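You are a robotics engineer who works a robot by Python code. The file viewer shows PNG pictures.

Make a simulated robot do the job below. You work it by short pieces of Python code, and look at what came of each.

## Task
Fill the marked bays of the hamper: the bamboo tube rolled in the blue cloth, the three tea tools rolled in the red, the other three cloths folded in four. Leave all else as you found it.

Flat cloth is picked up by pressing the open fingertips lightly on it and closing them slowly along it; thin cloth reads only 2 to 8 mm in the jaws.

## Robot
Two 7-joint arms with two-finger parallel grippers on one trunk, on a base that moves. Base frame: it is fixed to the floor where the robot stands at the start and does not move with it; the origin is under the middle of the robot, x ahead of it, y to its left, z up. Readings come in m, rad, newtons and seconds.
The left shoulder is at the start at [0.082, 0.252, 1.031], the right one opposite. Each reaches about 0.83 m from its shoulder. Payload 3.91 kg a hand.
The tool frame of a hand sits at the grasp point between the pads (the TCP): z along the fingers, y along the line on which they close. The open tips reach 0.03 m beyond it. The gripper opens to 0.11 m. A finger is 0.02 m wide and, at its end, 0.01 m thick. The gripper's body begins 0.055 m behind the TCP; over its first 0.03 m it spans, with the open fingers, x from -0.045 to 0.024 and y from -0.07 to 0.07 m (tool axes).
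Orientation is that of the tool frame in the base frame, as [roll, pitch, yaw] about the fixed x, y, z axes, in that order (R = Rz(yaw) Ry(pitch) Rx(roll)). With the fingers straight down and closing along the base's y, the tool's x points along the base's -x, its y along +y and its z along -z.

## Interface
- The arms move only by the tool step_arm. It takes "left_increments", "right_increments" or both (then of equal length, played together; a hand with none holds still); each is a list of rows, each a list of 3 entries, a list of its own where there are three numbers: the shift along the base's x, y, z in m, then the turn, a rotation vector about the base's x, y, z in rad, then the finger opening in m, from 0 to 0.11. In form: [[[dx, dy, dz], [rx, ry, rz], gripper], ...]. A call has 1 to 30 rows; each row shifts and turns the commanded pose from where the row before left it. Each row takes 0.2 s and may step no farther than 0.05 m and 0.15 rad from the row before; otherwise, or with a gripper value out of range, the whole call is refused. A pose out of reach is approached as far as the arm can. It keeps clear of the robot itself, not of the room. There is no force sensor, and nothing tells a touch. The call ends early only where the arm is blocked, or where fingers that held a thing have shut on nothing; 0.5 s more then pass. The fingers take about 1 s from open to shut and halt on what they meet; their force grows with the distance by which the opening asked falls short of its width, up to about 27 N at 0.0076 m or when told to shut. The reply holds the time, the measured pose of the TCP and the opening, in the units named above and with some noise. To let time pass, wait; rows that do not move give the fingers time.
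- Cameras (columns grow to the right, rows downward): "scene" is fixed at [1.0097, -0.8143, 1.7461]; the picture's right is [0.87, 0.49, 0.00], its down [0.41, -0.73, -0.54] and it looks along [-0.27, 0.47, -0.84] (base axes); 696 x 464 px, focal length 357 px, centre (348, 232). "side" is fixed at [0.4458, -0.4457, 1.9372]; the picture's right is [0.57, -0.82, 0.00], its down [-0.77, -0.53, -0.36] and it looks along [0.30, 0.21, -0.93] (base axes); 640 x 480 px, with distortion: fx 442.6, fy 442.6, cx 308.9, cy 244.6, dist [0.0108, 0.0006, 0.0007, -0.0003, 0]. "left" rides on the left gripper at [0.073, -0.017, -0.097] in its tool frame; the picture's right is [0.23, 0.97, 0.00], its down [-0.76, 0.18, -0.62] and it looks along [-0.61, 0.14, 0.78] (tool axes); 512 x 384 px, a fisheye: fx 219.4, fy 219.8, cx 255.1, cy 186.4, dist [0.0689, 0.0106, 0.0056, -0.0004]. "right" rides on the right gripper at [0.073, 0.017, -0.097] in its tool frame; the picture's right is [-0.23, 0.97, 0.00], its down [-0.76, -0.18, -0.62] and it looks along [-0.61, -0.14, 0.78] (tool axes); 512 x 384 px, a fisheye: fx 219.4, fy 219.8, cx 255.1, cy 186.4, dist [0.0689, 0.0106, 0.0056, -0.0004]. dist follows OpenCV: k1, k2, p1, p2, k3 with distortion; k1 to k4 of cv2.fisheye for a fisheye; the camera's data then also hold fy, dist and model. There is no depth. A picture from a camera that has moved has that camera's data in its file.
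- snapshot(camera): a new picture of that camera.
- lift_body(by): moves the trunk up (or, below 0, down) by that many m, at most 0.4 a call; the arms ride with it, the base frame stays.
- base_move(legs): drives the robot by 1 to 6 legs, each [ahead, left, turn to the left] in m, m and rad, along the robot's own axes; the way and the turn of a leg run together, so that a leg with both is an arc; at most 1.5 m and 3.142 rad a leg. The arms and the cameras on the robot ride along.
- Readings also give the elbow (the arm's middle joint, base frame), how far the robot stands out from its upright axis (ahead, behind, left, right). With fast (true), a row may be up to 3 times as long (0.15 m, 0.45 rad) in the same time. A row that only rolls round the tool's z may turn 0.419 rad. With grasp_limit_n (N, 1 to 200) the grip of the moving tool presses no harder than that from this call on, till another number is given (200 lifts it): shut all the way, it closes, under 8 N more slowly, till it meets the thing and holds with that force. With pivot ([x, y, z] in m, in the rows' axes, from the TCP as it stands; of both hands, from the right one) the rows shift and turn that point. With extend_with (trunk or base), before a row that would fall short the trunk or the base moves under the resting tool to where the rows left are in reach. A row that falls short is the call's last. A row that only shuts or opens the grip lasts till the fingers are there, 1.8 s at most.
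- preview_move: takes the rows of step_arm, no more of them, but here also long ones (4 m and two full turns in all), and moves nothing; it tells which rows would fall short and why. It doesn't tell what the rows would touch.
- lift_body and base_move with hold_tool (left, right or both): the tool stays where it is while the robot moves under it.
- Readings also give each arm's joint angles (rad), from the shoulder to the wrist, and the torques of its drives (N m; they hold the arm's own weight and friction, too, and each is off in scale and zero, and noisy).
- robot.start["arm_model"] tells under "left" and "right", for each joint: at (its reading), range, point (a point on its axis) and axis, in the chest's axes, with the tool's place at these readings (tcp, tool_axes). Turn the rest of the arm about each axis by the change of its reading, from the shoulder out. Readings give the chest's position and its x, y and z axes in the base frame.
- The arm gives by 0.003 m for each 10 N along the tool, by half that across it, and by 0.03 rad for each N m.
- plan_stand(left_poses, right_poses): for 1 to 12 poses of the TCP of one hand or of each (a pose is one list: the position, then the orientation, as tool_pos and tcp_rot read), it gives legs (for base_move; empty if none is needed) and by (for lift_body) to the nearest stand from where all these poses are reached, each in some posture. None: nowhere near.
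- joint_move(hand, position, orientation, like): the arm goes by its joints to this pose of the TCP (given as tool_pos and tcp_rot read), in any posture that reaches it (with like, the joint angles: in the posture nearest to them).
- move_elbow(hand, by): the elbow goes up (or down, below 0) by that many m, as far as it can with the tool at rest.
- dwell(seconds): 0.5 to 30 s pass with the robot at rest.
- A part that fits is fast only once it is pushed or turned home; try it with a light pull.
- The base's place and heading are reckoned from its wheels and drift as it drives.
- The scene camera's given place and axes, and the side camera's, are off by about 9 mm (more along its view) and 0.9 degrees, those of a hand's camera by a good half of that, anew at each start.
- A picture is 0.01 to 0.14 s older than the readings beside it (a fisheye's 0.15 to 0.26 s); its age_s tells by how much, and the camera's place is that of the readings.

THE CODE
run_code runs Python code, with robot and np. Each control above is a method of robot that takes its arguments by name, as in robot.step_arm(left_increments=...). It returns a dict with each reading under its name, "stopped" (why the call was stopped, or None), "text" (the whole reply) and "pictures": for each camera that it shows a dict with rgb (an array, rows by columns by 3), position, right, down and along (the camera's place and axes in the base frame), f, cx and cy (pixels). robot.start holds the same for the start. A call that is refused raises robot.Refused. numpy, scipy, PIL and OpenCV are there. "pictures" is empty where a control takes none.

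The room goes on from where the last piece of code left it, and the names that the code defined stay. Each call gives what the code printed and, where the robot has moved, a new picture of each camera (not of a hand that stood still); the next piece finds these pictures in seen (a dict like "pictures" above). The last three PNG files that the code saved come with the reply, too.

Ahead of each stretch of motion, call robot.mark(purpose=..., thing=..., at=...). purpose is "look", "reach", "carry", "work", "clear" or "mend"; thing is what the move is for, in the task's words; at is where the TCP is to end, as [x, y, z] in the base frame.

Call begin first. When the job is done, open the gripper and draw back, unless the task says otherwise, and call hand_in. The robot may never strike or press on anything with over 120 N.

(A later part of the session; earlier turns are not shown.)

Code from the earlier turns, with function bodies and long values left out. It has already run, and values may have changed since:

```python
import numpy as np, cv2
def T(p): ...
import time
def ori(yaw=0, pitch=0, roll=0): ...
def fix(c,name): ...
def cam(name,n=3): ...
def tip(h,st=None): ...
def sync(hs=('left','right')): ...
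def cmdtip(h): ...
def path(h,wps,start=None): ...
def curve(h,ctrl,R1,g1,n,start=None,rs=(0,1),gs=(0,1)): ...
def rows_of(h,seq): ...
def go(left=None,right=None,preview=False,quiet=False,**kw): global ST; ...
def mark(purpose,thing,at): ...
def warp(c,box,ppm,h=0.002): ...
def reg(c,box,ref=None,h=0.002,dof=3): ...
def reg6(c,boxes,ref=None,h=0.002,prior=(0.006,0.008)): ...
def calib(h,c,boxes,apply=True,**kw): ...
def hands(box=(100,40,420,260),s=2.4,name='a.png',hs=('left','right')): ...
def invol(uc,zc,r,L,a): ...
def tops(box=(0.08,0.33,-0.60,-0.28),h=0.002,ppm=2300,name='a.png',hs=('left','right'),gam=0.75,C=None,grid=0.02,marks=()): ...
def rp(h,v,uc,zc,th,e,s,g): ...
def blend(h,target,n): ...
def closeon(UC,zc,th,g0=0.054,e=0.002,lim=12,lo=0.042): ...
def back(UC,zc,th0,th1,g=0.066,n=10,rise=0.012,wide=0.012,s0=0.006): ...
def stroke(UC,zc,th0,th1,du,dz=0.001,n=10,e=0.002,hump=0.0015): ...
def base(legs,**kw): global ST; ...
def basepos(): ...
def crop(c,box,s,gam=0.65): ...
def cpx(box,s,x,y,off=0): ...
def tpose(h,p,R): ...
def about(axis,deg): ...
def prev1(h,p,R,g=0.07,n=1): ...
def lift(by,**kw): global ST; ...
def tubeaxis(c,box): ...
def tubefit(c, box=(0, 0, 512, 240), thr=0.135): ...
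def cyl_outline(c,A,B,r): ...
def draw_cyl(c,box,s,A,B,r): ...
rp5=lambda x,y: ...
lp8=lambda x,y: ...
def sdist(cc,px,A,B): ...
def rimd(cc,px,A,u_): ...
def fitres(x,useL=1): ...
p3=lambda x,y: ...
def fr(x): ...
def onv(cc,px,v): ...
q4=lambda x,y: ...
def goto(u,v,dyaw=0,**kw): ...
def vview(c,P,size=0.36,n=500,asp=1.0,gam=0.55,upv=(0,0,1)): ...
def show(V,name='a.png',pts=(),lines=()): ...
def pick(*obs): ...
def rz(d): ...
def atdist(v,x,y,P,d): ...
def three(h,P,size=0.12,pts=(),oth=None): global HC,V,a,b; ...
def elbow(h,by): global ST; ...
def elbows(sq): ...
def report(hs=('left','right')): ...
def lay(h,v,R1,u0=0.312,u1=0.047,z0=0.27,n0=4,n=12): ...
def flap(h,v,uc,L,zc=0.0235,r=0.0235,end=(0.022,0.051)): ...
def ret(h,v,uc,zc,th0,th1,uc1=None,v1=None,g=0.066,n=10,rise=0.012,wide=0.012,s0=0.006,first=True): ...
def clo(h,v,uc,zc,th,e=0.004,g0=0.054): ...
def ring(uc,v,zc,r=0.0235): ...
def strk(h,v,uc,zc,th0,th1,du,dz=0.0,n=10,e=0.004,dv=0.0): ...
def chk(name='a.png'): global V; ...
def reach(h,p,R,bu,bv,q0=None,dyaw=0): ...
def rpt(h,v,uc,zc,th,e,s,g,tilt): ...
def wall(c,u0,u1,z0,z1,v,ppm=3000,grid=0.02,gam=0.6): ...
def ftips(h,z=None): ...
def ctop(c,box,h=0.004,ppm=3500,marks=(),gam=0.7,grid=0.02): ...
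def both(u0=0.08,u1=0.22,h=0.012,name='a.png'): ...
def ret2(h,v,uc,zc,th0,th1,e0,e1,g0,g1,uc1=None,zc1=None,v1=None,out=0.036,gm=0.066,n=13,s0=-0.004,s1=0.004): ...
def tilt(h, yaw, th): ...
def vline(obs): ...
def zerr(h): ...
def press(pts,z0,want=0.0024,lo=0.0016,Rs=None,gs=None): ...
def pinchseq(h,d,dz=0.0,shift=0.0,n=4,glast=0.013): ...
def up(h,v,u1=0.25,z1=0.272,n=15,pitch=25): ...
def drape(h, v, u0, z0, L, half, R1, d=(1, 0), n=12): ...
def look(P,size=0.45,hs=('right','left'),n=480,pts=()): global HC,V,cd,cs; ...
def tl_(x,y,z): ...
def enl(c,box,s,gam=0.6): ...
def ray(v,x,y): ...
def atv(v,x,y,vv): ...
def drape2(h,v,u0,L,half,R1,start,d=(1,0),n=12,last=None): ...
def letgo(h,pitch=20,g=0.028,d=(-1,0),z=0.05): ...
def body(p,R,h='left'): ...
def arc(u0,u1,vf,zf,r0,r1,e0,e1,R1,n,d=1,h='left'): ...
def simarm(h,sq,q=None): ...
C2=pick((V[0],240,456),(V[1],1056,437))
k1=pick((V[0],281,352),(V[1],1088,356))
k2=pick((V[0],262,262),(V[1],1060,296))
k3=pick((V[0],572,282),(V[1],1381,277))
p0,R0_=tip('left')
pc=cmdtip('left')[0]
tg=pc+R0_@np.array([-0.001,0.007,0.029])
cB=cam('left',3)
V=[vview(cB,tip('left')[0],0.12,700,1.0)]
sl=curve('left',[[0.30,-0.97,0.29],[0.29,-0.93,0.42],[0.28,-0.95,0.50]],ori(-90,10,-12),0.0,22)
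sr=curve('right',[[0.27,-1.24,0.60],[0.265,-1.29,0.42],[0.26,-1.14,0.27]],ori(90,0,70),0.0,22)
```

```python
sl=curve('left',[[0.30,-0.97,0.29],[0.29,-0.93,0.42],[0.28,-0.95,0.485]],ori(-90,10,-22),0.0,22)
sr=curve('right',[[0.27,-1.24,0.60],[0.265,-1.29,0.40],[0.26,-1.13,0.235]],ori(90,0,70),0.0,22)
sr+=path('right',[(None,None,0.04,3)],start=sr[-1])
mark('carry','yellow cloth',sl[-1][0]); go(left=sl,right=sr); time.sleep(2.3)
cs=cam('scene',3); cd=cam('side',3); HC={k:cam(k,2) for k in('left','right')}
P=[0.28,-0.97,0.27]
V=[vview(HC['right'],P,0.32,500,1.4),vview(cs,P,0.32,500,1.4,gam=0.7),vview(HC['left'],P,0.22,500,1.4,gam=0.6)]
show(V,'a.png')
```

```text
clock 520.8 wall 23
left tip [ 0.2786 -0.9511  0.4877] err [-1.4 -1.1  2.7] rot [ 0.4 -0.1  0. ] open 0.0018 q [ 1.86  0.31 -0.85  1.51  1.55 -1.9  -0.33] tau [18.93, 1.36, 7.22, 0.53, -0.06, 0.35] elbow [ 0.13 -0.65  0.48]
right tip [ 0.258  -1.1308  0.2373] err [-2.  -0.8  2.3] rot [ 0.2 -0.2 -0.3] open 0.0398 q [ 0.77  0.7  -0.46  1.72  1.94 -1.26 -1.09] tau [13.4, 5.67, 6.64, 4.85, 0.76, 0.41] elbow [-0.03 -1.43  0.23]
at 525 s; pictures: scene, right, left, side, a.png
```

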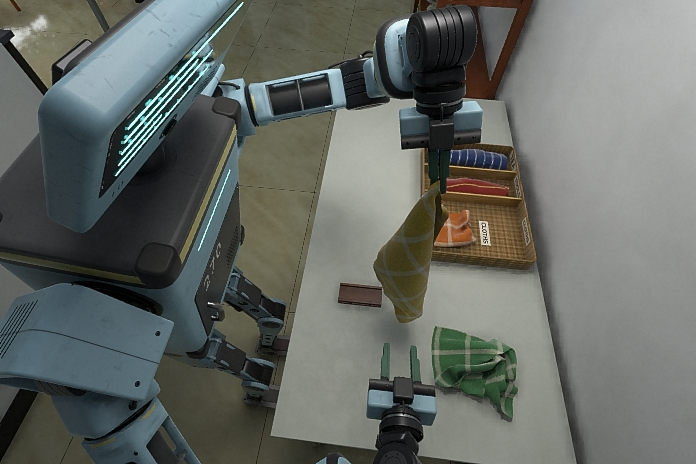

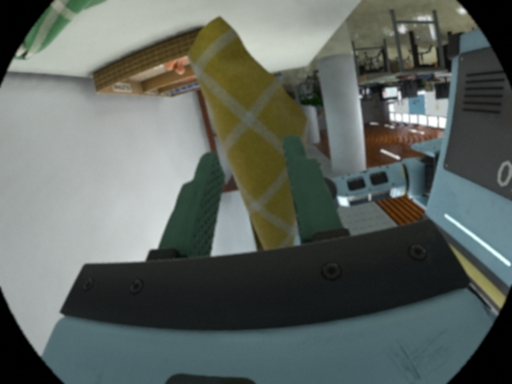

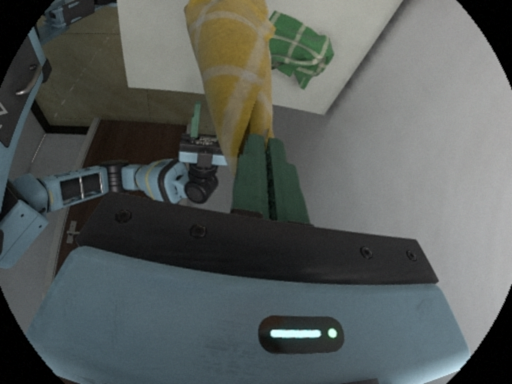

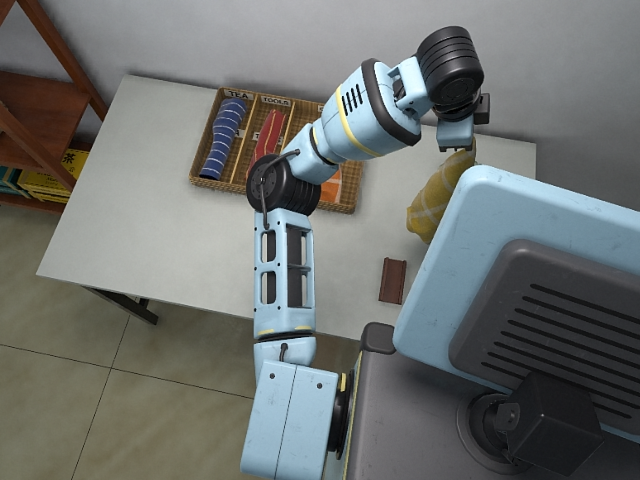

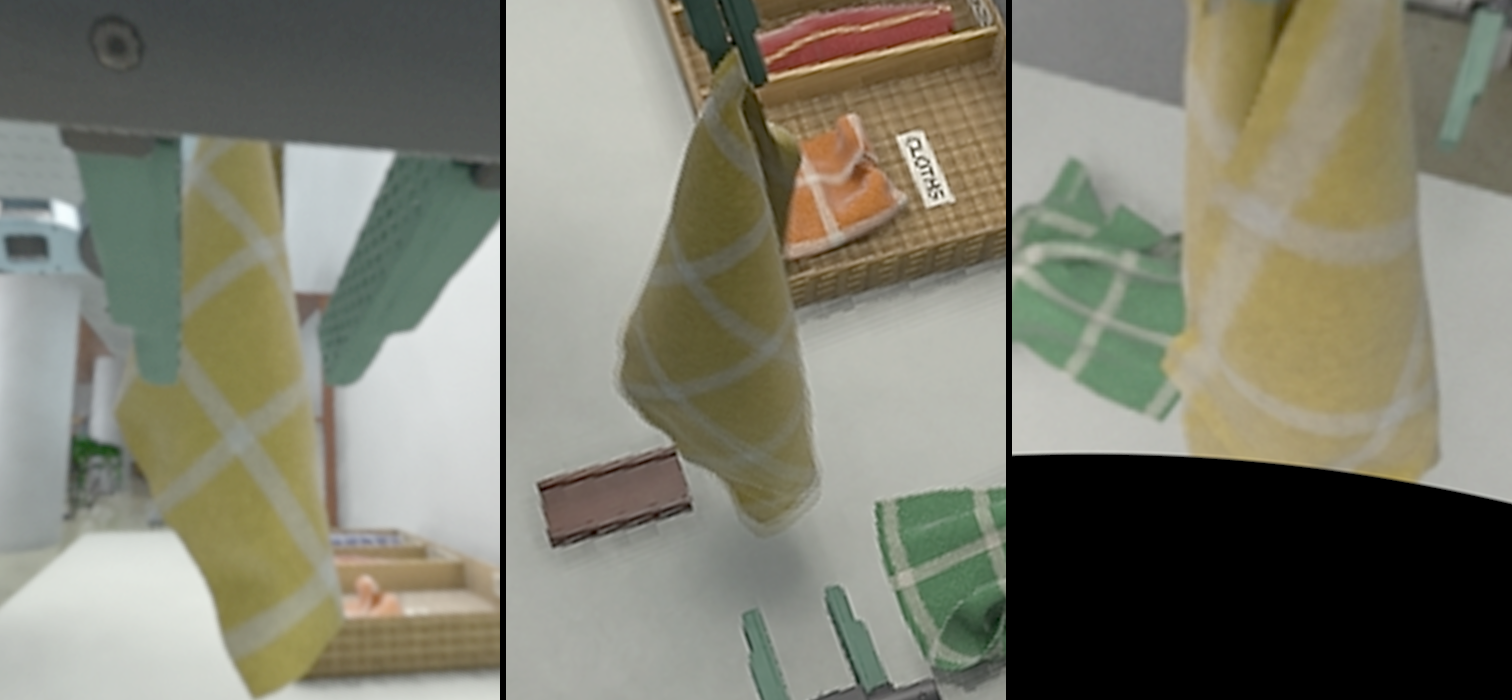

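```python
cs=cam('scene',3); cd=cam('side',3); HC={k:cam(k,3) for k in('left','right')}
P=[0.27,-0.93,0.30]
V=[vview(HC['left'],P,0.22,560,1.4,gam=0.7),vview(cd,P,0.32,480,1.6,gam=0.7,upv=(1,0,0)),vview(cs,P,0.32,480,1.6,gam=0.7)]
show(V,'a.png'); print(T(np.array(HC['left']['position'])))
```

```text
[ 0.23594508 -0.83875829  0.5791006 ]
at 525 s; pictures: a.png
```

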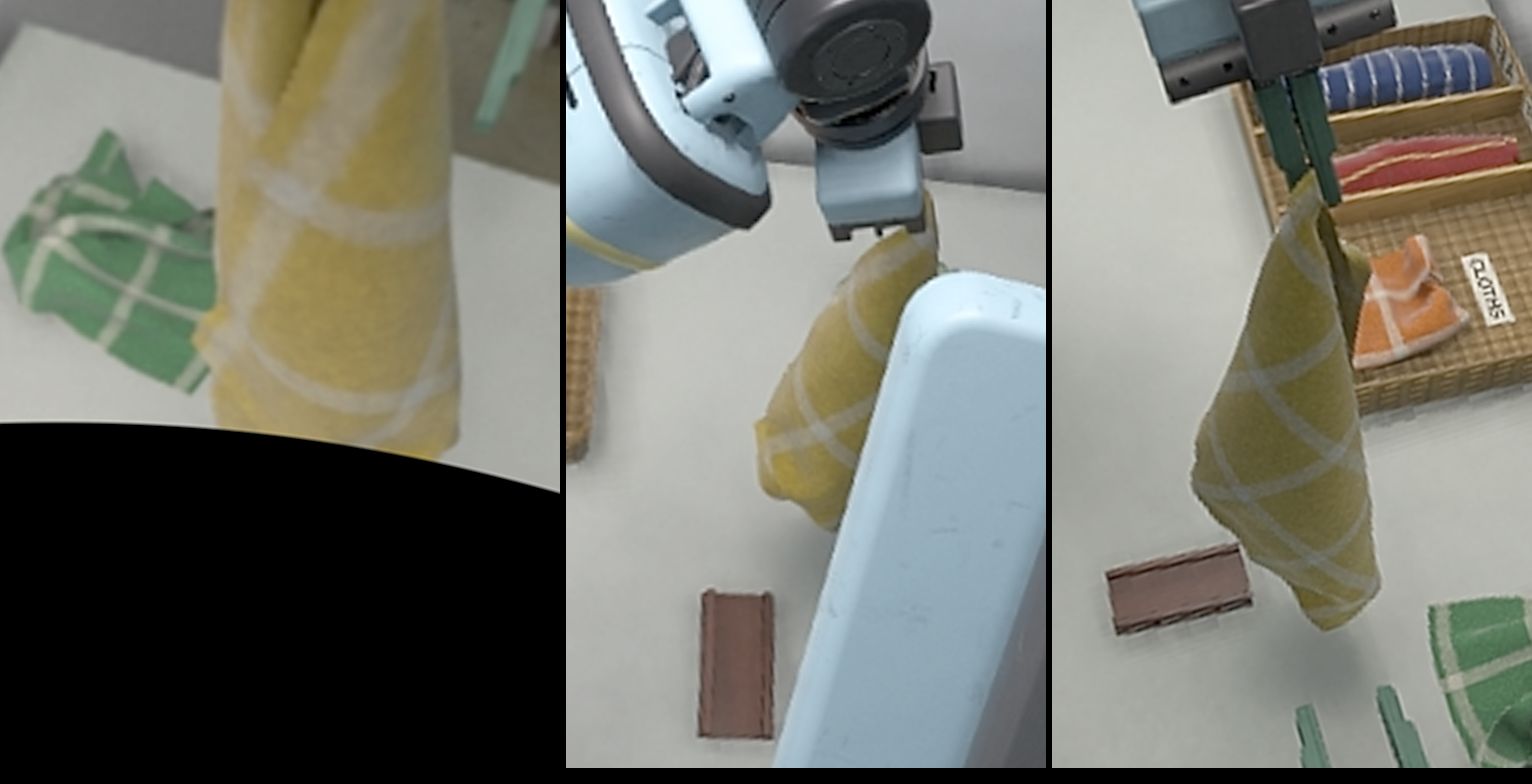

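```python
D0=pick((V[0],200,318),(V[1],755,423))
sl=path('left',[([0.255,-0.95,0.49],ori(-175,12,-22),0.0,12)])
sr=path('right',[([0.285,-1.085,0.24],ori(90,0,75),0.04,12)])
for h,s_ in(('left',sl),('right',sr)): q,e,lo,el=simarm(h,s_); print(h,q.round(2),e,lo,el.round(2))
r=go(left=sl,right=sr,preview=True)
if 'every row' in r['text']:
    mark('reach','yellow cloth',[0.3,-0.96,0.22]); go(left=sl,right=sr); time.sleep(2.3)
    cs=cam('scene',2); cd=cam('side',2); HC={k:cam(k,2) for k in('left','right')}
    P=[0.28,-0.95,0.25]
    V=[vview(HC['right'],P,0.24,500,1.4),vview(cs,P,0.28,500,1.4,gam=0.6),vview(HC['left'],P+np.array([0,0,0.05]),0.22,500,1.4,gam=0.6)]
    show(V,'a.png')
```

```text
[ 0.2915 -0.9307  0.2616] [0.0403 0.0403]
left [ 1.85  0.34 -0.83  1.63  1.57 -1.9  -1.72] 0.000134380932241997 0.4784526933069524 [ 0.13 -0.63  0.48]
right [ 0.83  0.56 -0.51  1.6   1.92 -1.23 -1.12] 0.00016476512623014915 0.21834392160580673 [ 0.   -1.39  0.22]
left rows 12 max step 0.002 0.124
right rows 12 max step 0.004 0.007
every row is in reach
clock 528.0 wall 11
left tip [ 0.2541 -0.9509  0.4922] err [-0.9 -0.9  2.2] rot [-0.3 -0.4  0.2] open 0.0018 q [ 1.98  0.43 -1.03  1.64  1.7  -1.74 -1.72] tau [18.0, 0.41, 8.47, -1.1, -0.1, 0.32] elbow [ 0.12 -0.61  0.51]
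right tip [ 0.2835 -1.0856  0.2416] err [-1.5 -0.6  1.6] rot [-0.2  0.1 -0. ] open 0.0398 q [ 0.83  0.56 -0.5   1.61  1.92 -1.23 -1.11] tau [15.34, 3.28, 5.92, 5.19, 0.75, 0.29] elbow [ 0.   -1.39  0.22]
at 531 s; pictures: scene, right, left, side, a.png
```

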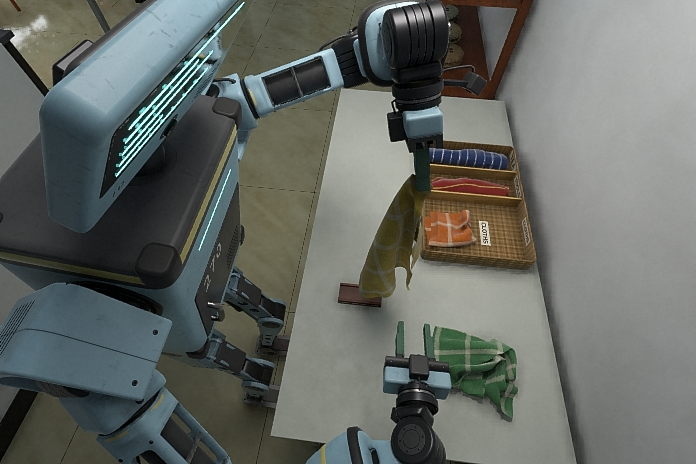

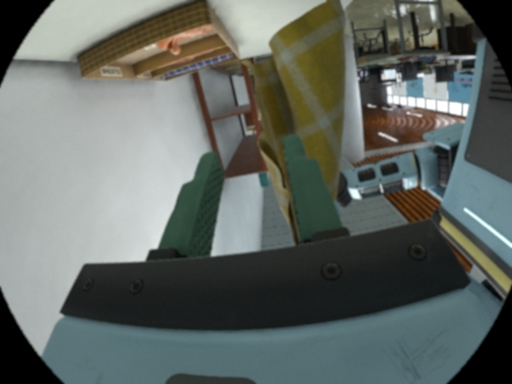

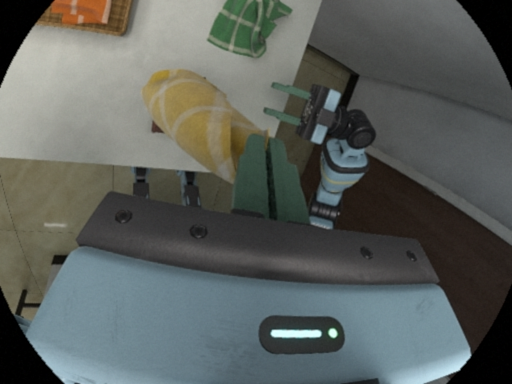

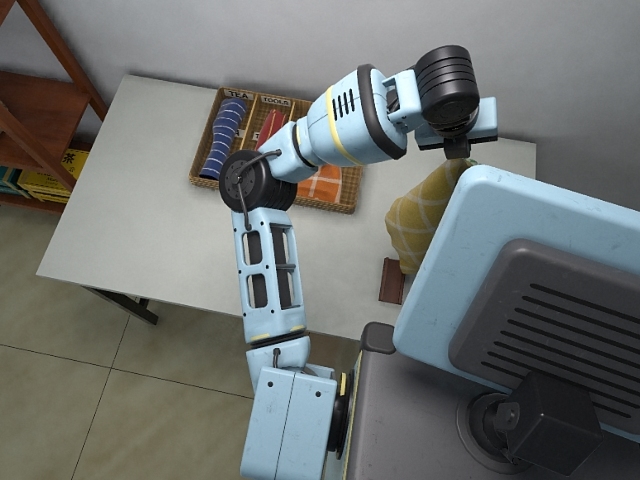

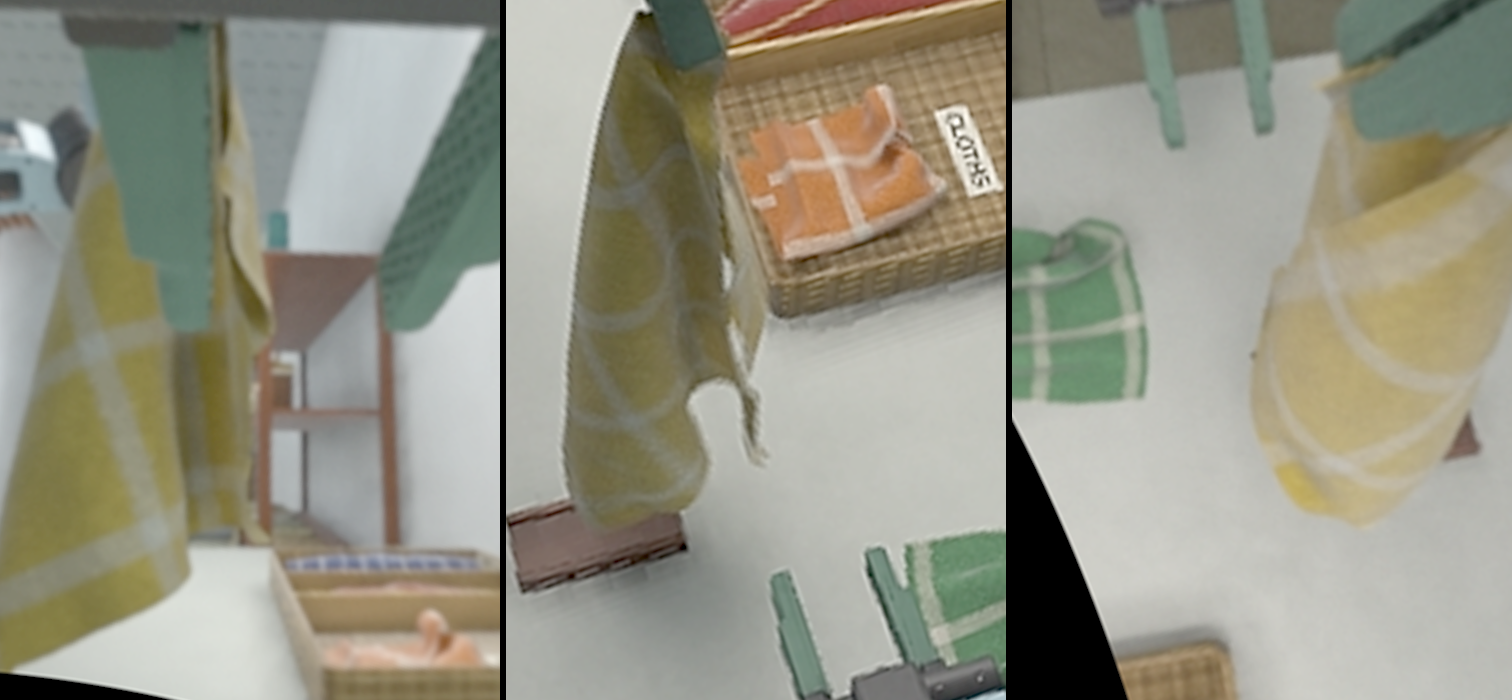

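```python
cs=cam('scene',6); HC={k:cam(k,5) for k in('left','right')}
P=[0.255,-0.94,0.255]
V=[vview(HC['right'],P,0.12,450,2.0,gam=0.7),vview(cs,P,0.14,450,2.0,gam=0.6),vview(HC['left'],P+np.array([0,0,0.03]),0.14,450,2.0,gam=0.8)]
show(V,'a.png')
```

```text
at 531 s; pictures: a.png
```

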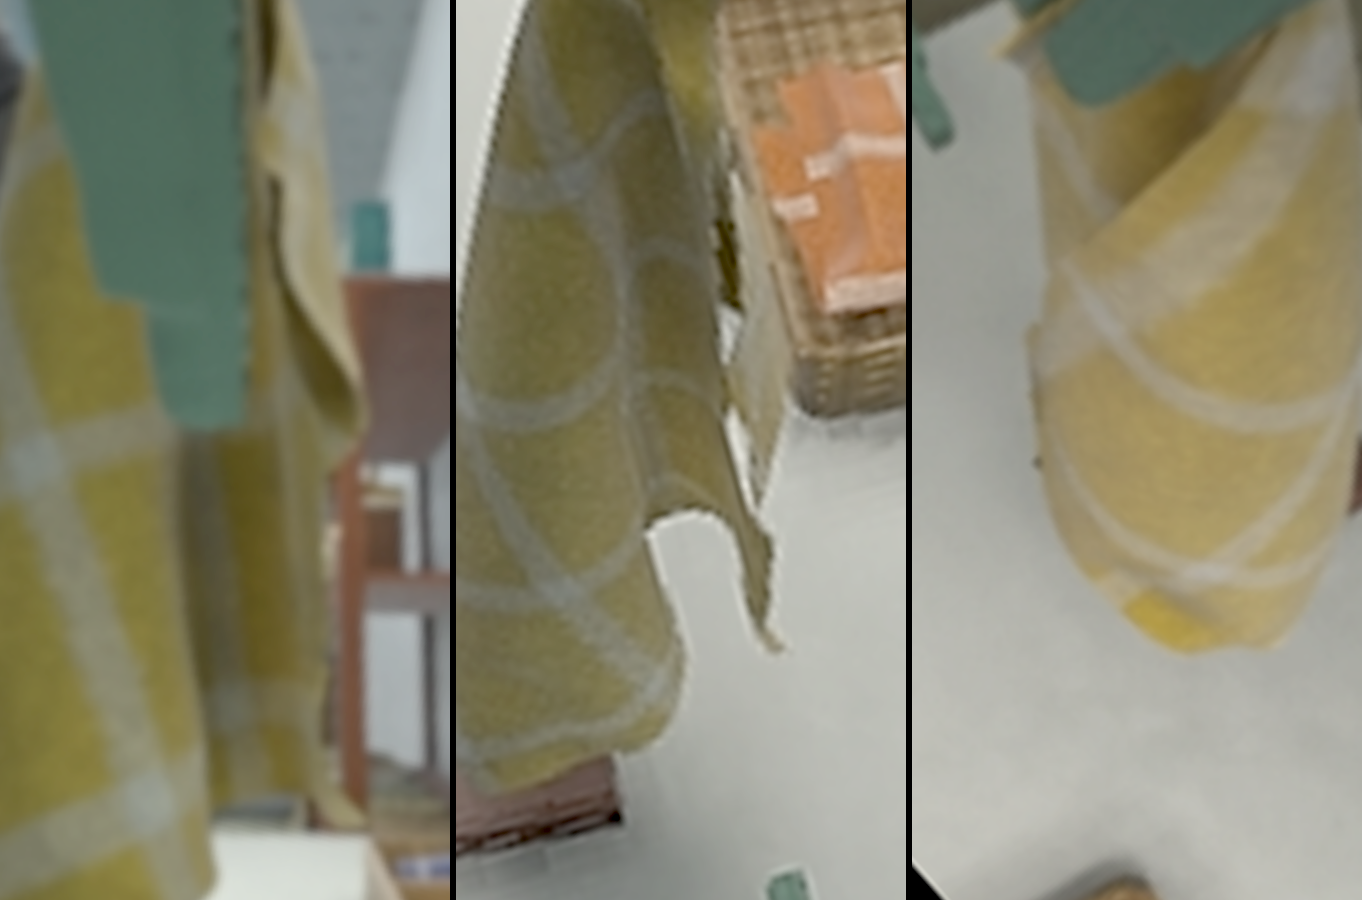

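```python
K={}
for nm,obs_ in [('B',((V[0],362,822),(V[1],785,650),(V[2],1036,463))),('B2',((V[0],362,822),(V[1],785,650))),('bulge',((V[0],360,410),(V[1],790,400))),('bulge2',((V[0],360,410),(V[2],1030,330))),('e_top',((V[0],270,180),(V[1],735,175))),
  ('notch',((V[0],215,803),(V[1],648,530))),('lowR',((V[0],325,690),(V[1],755,508))),('yel',((V[0],330,560),(V[2],1130,610)))]:
    print(nm,end=' '); K[nm]=pick(*obs_)
pl=tip('left')[0]; print({k:round(float(np.linalg.norm(v_-pl)),3) for k,v_ in K.items()})
def epi(v,x,y,t0=0.1,t1=0.5):
    o,d=ray(v,x,y); return [o+d*t for t in np.linspace(t0,t1,12)]
show(V,'a.png',pts=[K['B2']],lines=[epi(V[0],358,405,0.15,0.4),epi(V[0],335,470,0.15,0.4)])
```

```text
B [ 0.2835 -0.9772  0.1685] [0.0033 0.0033 0.0037]
B2 [ 0.2855 -0.9722  0.1654] [0.001 0.001]
bulge [ 0.291  -0.9358  0.2663] [0.0006 0.0006]
bulge2 [ 0.2735 -1.0033  0.2525] [0.0115 0.0115]
e_top [ 0.2729 -0.9063  0.347 ] [0.0048 0.0048]
notch [ 0.25   -0.9152  0.1606] [0.0016 0.0016]
lowR [ 0.2818 -0.9311  0.192 ] [0.0005 0.0005]
yel [ 0.2822 -0.9026  0.2282] [0.0028 0.0028]
{'B': 0.326, 'B2': 0.329, 'bulge': 0.229, 'bulge2': 0.246, 'e_top': 0.153, 'notch': 0.334, 'lowR': 0.302, 'yel': 0.27}
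at 531 s; pictures: a.png
```

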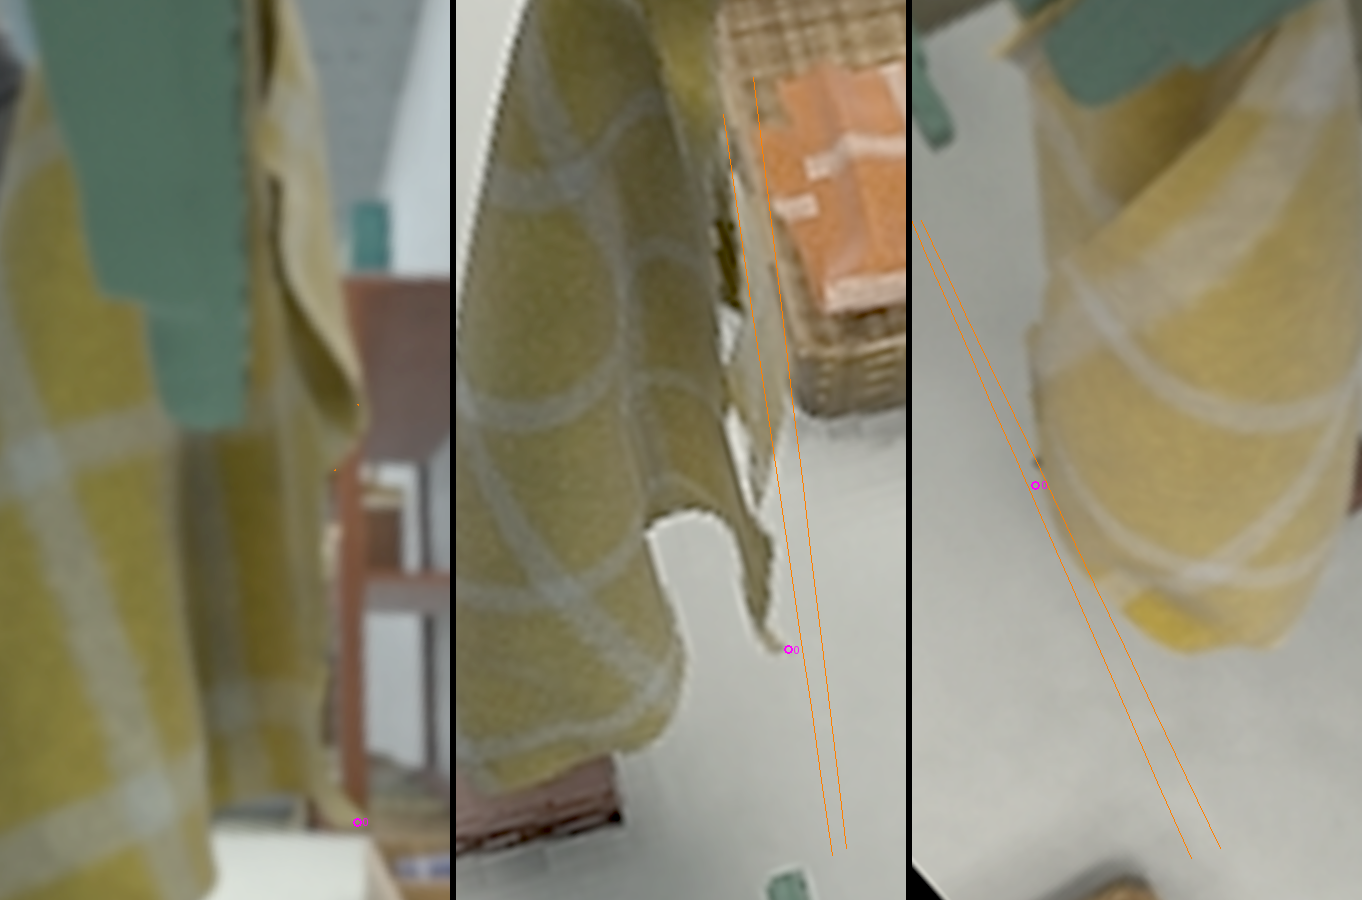

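```python
VA=V
sr=path('right',[([0.302,-1.015,0.275],ori(90,0,75),0.032,5)])
go(right=sr); time.sleep(1)
cs=cam('scene',5); HC={k:cam(k,5) for k in('left','right')}
P=[0.285,-0.945,0.25]
V=[vview(HC['right'],P,0.1,550,1.5,gam=0.7),vview(VA[0],P,0.1,450,1.83,gam=1.0),vview(cs,P,0.1,450,1.83,gam=0.6)]
show(V,'a.png')
```

```text
clock 532.6 wall 4
right tip [ 0.3009 -1.015   0.2772] err [-1.1  0.   2.2] rot [-0.1  0.1  0.1] open 0.0321 q [ 0.96  0.43 -0.59  1.58  1.81 -1.17 -0.97] tau [16.01, 1.72, 5.96, 5.59, 0.68, 0.59] elbow [ 0.04 -1.35  0.23]
at 533 s; pictures: scene, right, side, a.png
```

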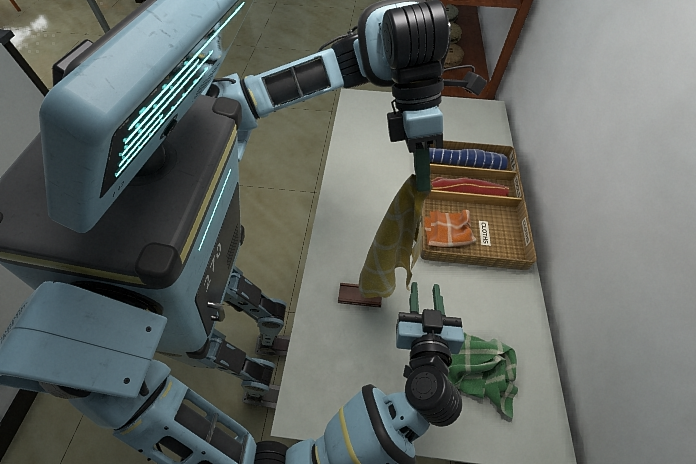

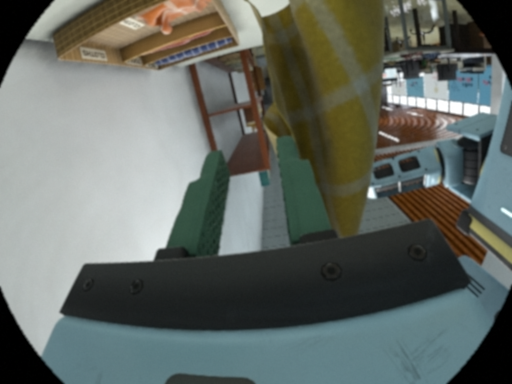

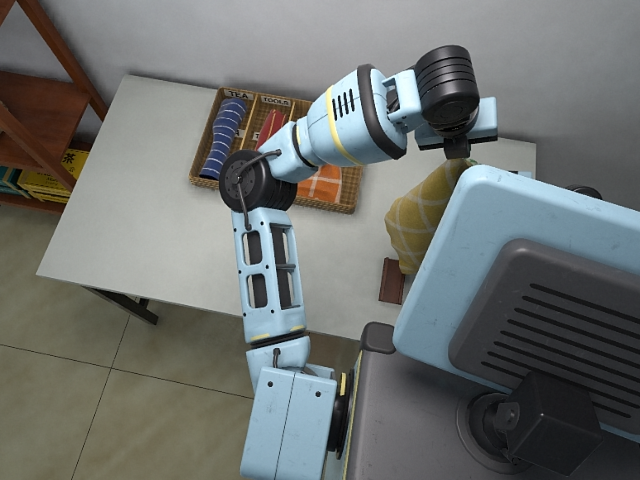

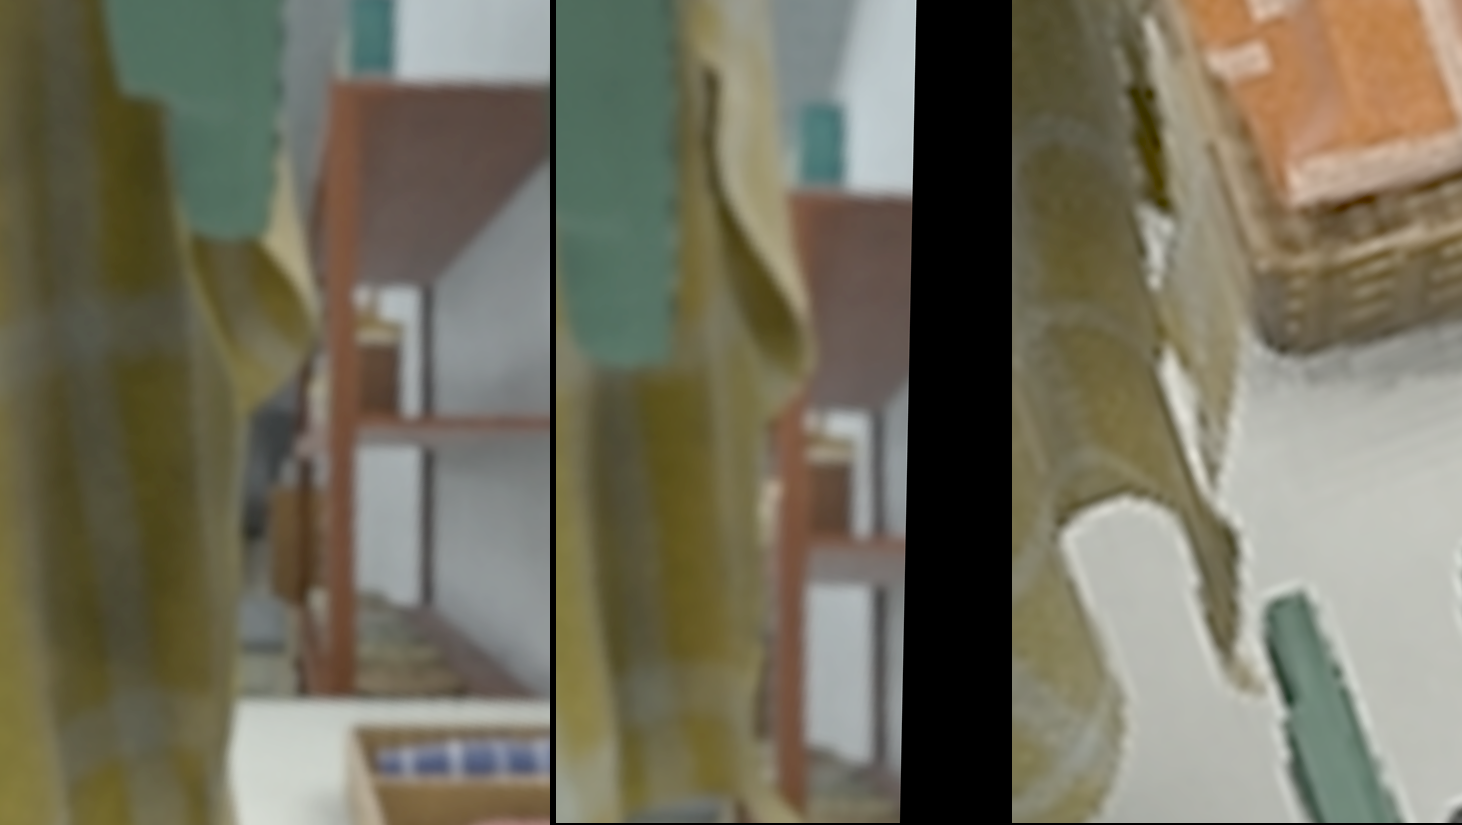

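```python
K={}
for nm,obs_ in [('bulge RR',((V[0],316,328),(V[1],808,352))),('bulge RS',((V[0],316,328),(V[2],1252,335))),('low RR',((V[0],245,410),(V[1],772,418))),('tipS-bulge',((V[0],316,328),(V[2],1215,495))),('tipS-low',((V[0],243,412),(V[2],1215,495))),('edge RR',((V[0],265,237),(V[1],745,250))),('inner',((V[0],215,330),(V[1],722,340))),('inner S',((V[0],215,330),(V[2],1160,370)))]:
    print(nm,end=' '); K[nm]=pick(*obs_)
show(V,'a.png',lines=[epi(V[2],1215,495,0.72,0.92),epi(V[2],1162,345,0.68,0.9),epi(V[2],1250,335,0.68,0.9),epi(V[2],1172,215,0.64,0.85)])
```

```text
bulge RR [ 0.2936 -0.9228  0.268 ] [0.0002 0.0002]
bulge RS [ 0.292  -0.9364  0.2662] [0.001 0.001]
low RR [ 0.2813 -0.948   0.2491] [0.002 0.002]
tipS-bulge [ 0.2822 -0.9704  0.2614] [0.009 0.009]
tipS-low [ 0.2772 -0.9635  0.2489] [0.0023 0.0023]
edge RR [ 0.2796 -0.9642  0.2797] [0.0038 0.0038]
inner [ 0.273  -0.9417  0.266 ] [0.0012 0.0012]
inner S [ 0.2716 -0.9388  0.2653] [0.0023 0.0023]
at 533 s; pictures: a.png
```

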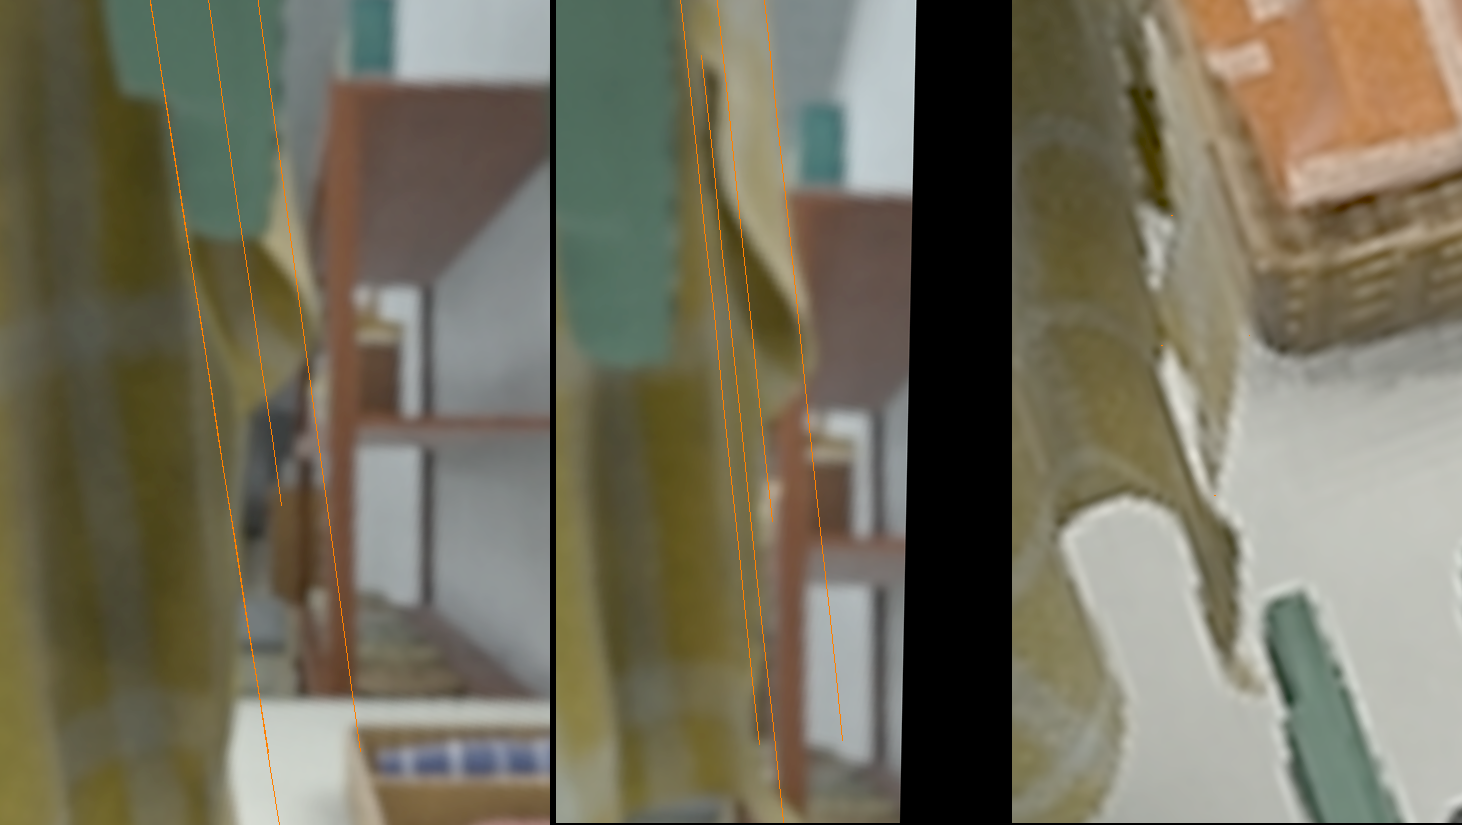

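```python
D1=pick((V[1],728,218),(V[2],1215,495)); pl=tip('left')[0]; print(np.linalg.norm(D1-pl))
V1=V
V=[vview(HC['left'],D1,0.1,500,1.4,gam=0.9),vview(VA[0],D1,0.08,450,1.55,gam=1.0),vview(cs,D1,0.08,450,1.55,gam=0.6)]
show(V,'a.png',pts=[D1,K['bulge RS'],K['inner'],K['low RR']])
```

```text
[ 0.271  -0.9816  0.2824] [0.0009 0.0009]
0.212715958202985
at 533 s; pictures: a.png
```

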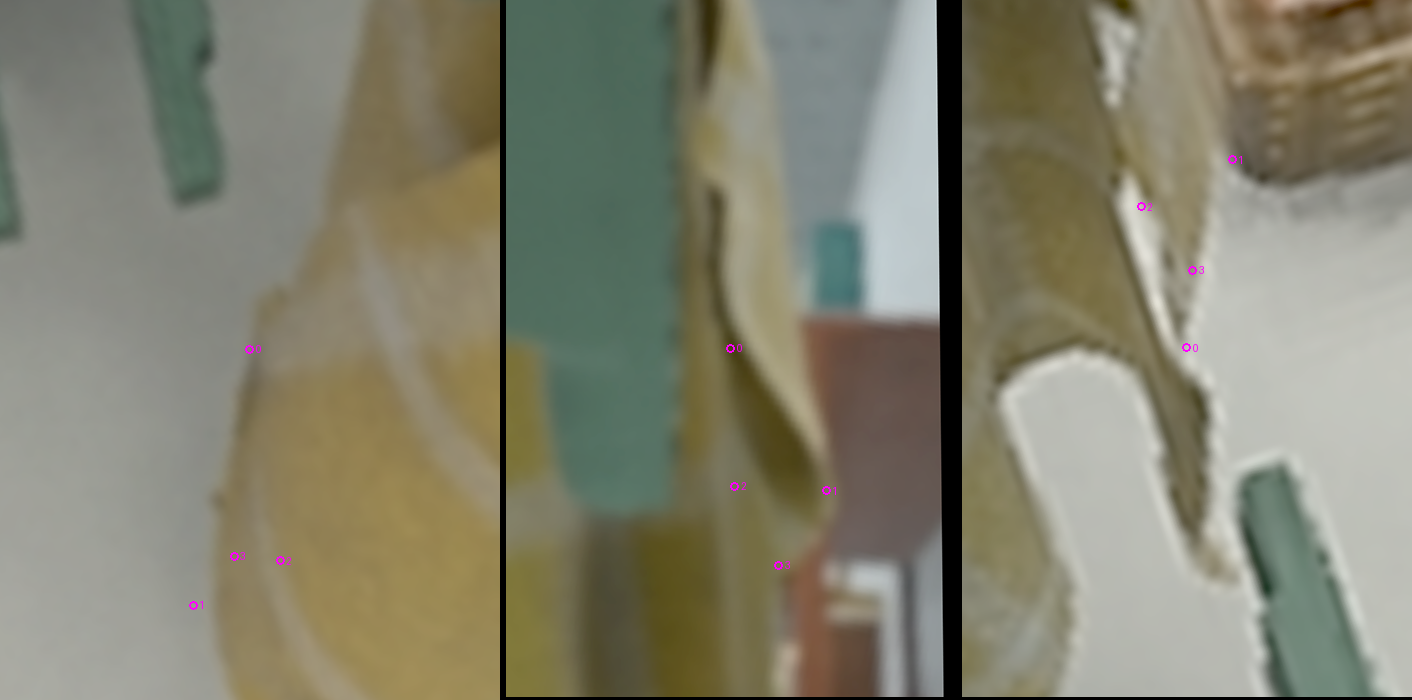

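```python
Rr=rz(8)@ori(90,0,84)
sr=curve('right',[[0.298,-1.03,0.23],[0.288,-1.012,0.186]],Rr,0.036,6)
q,e,lo,el=simarm('right',sr); print(q.round(2),e,lo,el.round(2)); r=go(right=sr,preview=True)
if 'every row' in r['text'] and lo>0.12:
    mark('reach','yellow cloth',K.get('B2',np.array([0.285,-0.972,0.18]))); go(right=sr); time.sleep(0.5)
    cs=cam('scene',5); HC={k:cam(k,4) for k in('right',)}
    P=[0.28,-0.965,0.18]
    V=[vview(HC['right'],P,0.1,550,1.3,gam=0.7),vview(VA[0],P,0.1,450,1.58,gam=1.0),vview(cs,P,0.1,450,1.58,gam=0.6)]
    show(V,'a.png')
```

```text
[ 0.84  0.31 -0.56  1.27  1.98 -1.32 -1.42] 6.186178450206846e-06 0.19315300289256765 [ 0.02 -1.32  0.19]
right rows 6 max step 0.020 0.035
every row is in reach
clock 534.7 wall 4
right tip [ 0.2868 -1.0121  0.1879] err [-1.2 -0.1  1.9] rot [ 0.1  0.  -0.1] open 0.0352 q [ 0.84  0.32 -0.56  1.28  1.99 -1.32 -1.42] tau [16.58, 0.63, 4.67, 6.62, 0.95, 0.07] elbow [ 0.02 -1.32  0.19]
at 535 s; pictures: scene, right, side, a.png
```

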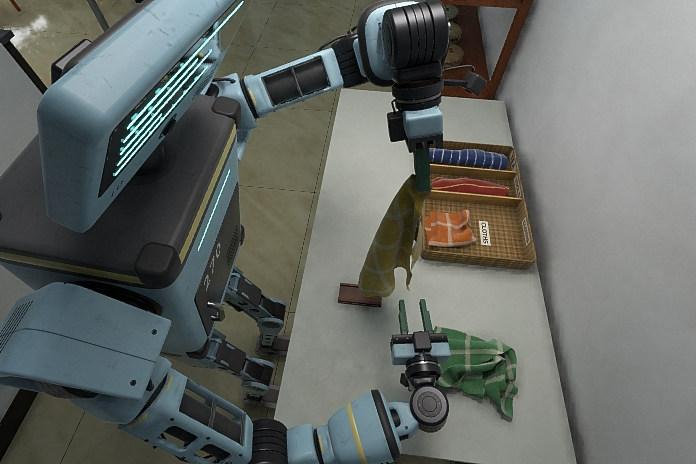

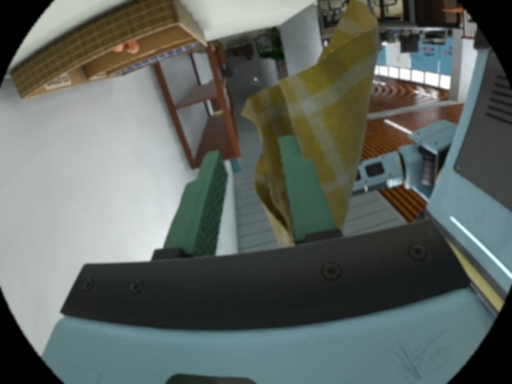

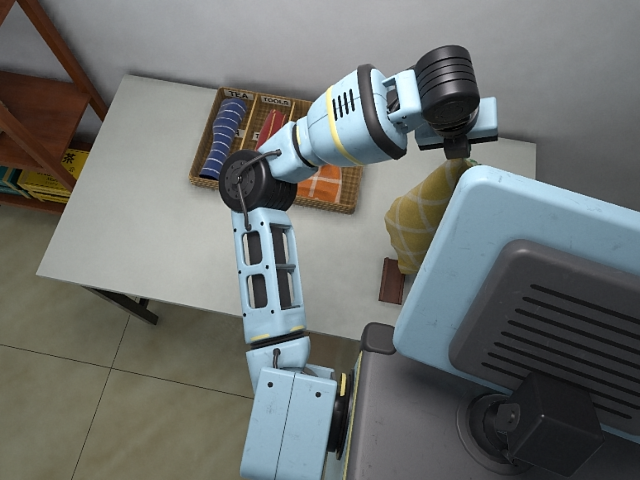

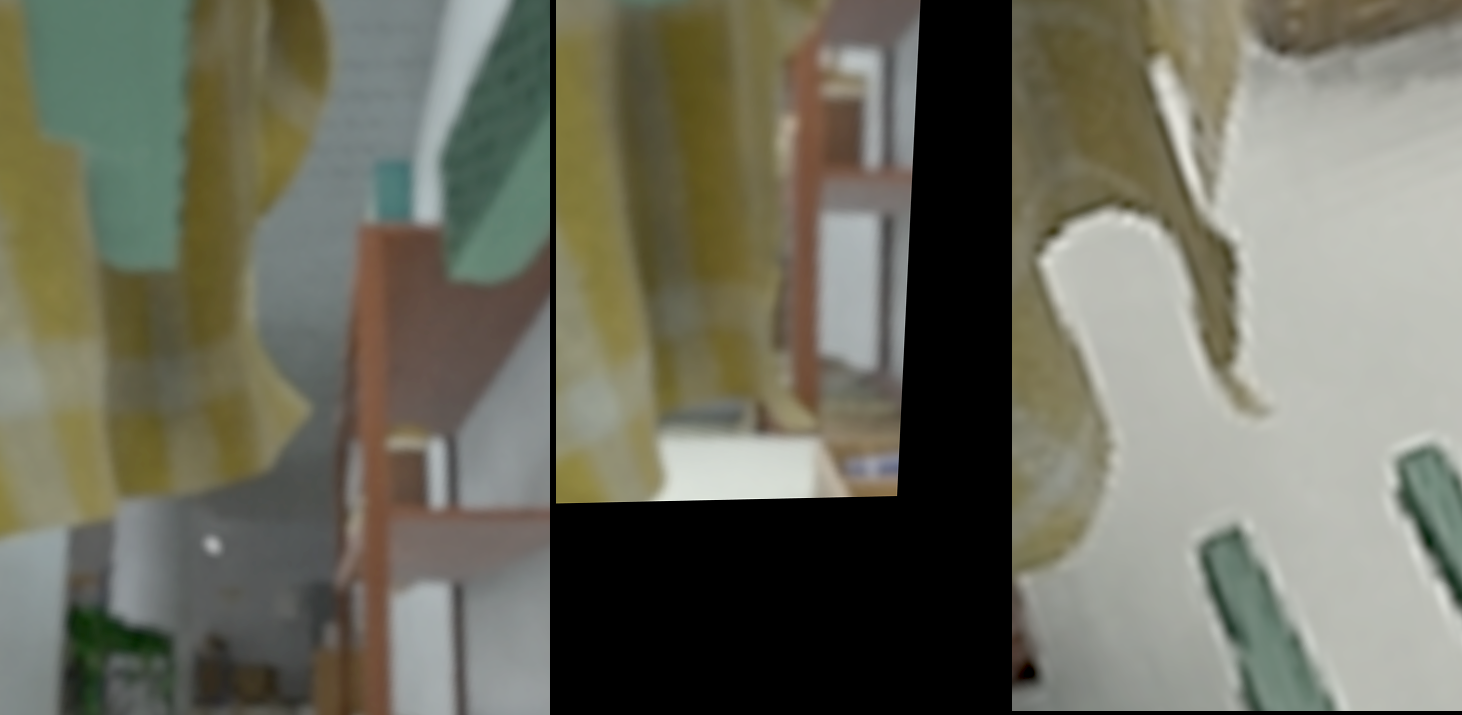

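```python
K={}
for nm,obs_ in [('B',((V[0],314,407),(V[1],818,425),(V[2],1272,412))),('B RR',((V[0],314,407),(V[1],818,425))),('e',((V[0],250,320),(V[2],1240,370))),('e2',((V[0],256,235),(V[2],1238,250))),('bot',((V[0],268,472),(V[2],1190,290)))]:
    print(nm,end=' '); K[nm]=pick(*obs_)
p0,R0_=tip('right')
for k,X_ in K.items(): print(k,(R0_.T@(X_-p0)).round(4))
```

```text
B [ 0.2866 -0.9753  0.1672] [0.0012 0.0015 0.0012]
B RR [ 0.2868 -0.9816  0.167 ] [0. 0.]
e [ 0.2774 -0.9714  0.1853] [0.0016 0.0016]
e2 [ 0.2796 -0.9547  0.2087] [0.0037 0.0037]
bot [ 0.2773 -0.9378  0.1631] [0.0007 0.0007]
B [ 0.0169 -0.0049  0.0384]
B RR [ 0.0178 -0.0042  0.0322]
e [-0.0016  0.0037  0.0416]
e2 [-0.0266 -0.0008  0.0555]
bot [ 0.017  -0.0007  0.077 ]
at 535 s; pictures: none, as the robot has not moved
```

```python
pc=cmdtip('right')[0]; tg=pc+R0_@np.array([0.0,0.001,0.061])
go(right=path('right',[(tg,None,0.028,4),(None,None,0.012,2),(tg+R0_@np.array([0,0,1e-4]),None,0.0,1),(tg,None,0.0,2)]))
cB=cam('right',3); cs=cam('scene',3); P=tip('right')[0]; V=[vview(cB,P,0.12,600,1.0),vview(cs,P,0.14,600,1.0)]; show(V,'a.png')
print(np.linalg.norm(tip('right')[0]-tip('left')[0]))
```

```text
clock 537.4 wall 5
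right tip [ 0.2771 -0.9529  0.1814] err [-1.6 -0.9  1.7] rot [ 0.1  0.1 -0.1] open 0.0018 q [ 0.83  0.22 -0.61  1.29  1.91 -1.23 -1.39] tau [16.02, -1.16, 4.29, 6.6, 0.92, 0.15] elbow [ 0.02 -1.28  0.19]
0.31162364191242375
at 538 s; pictures: scene, right, side, a.png
```

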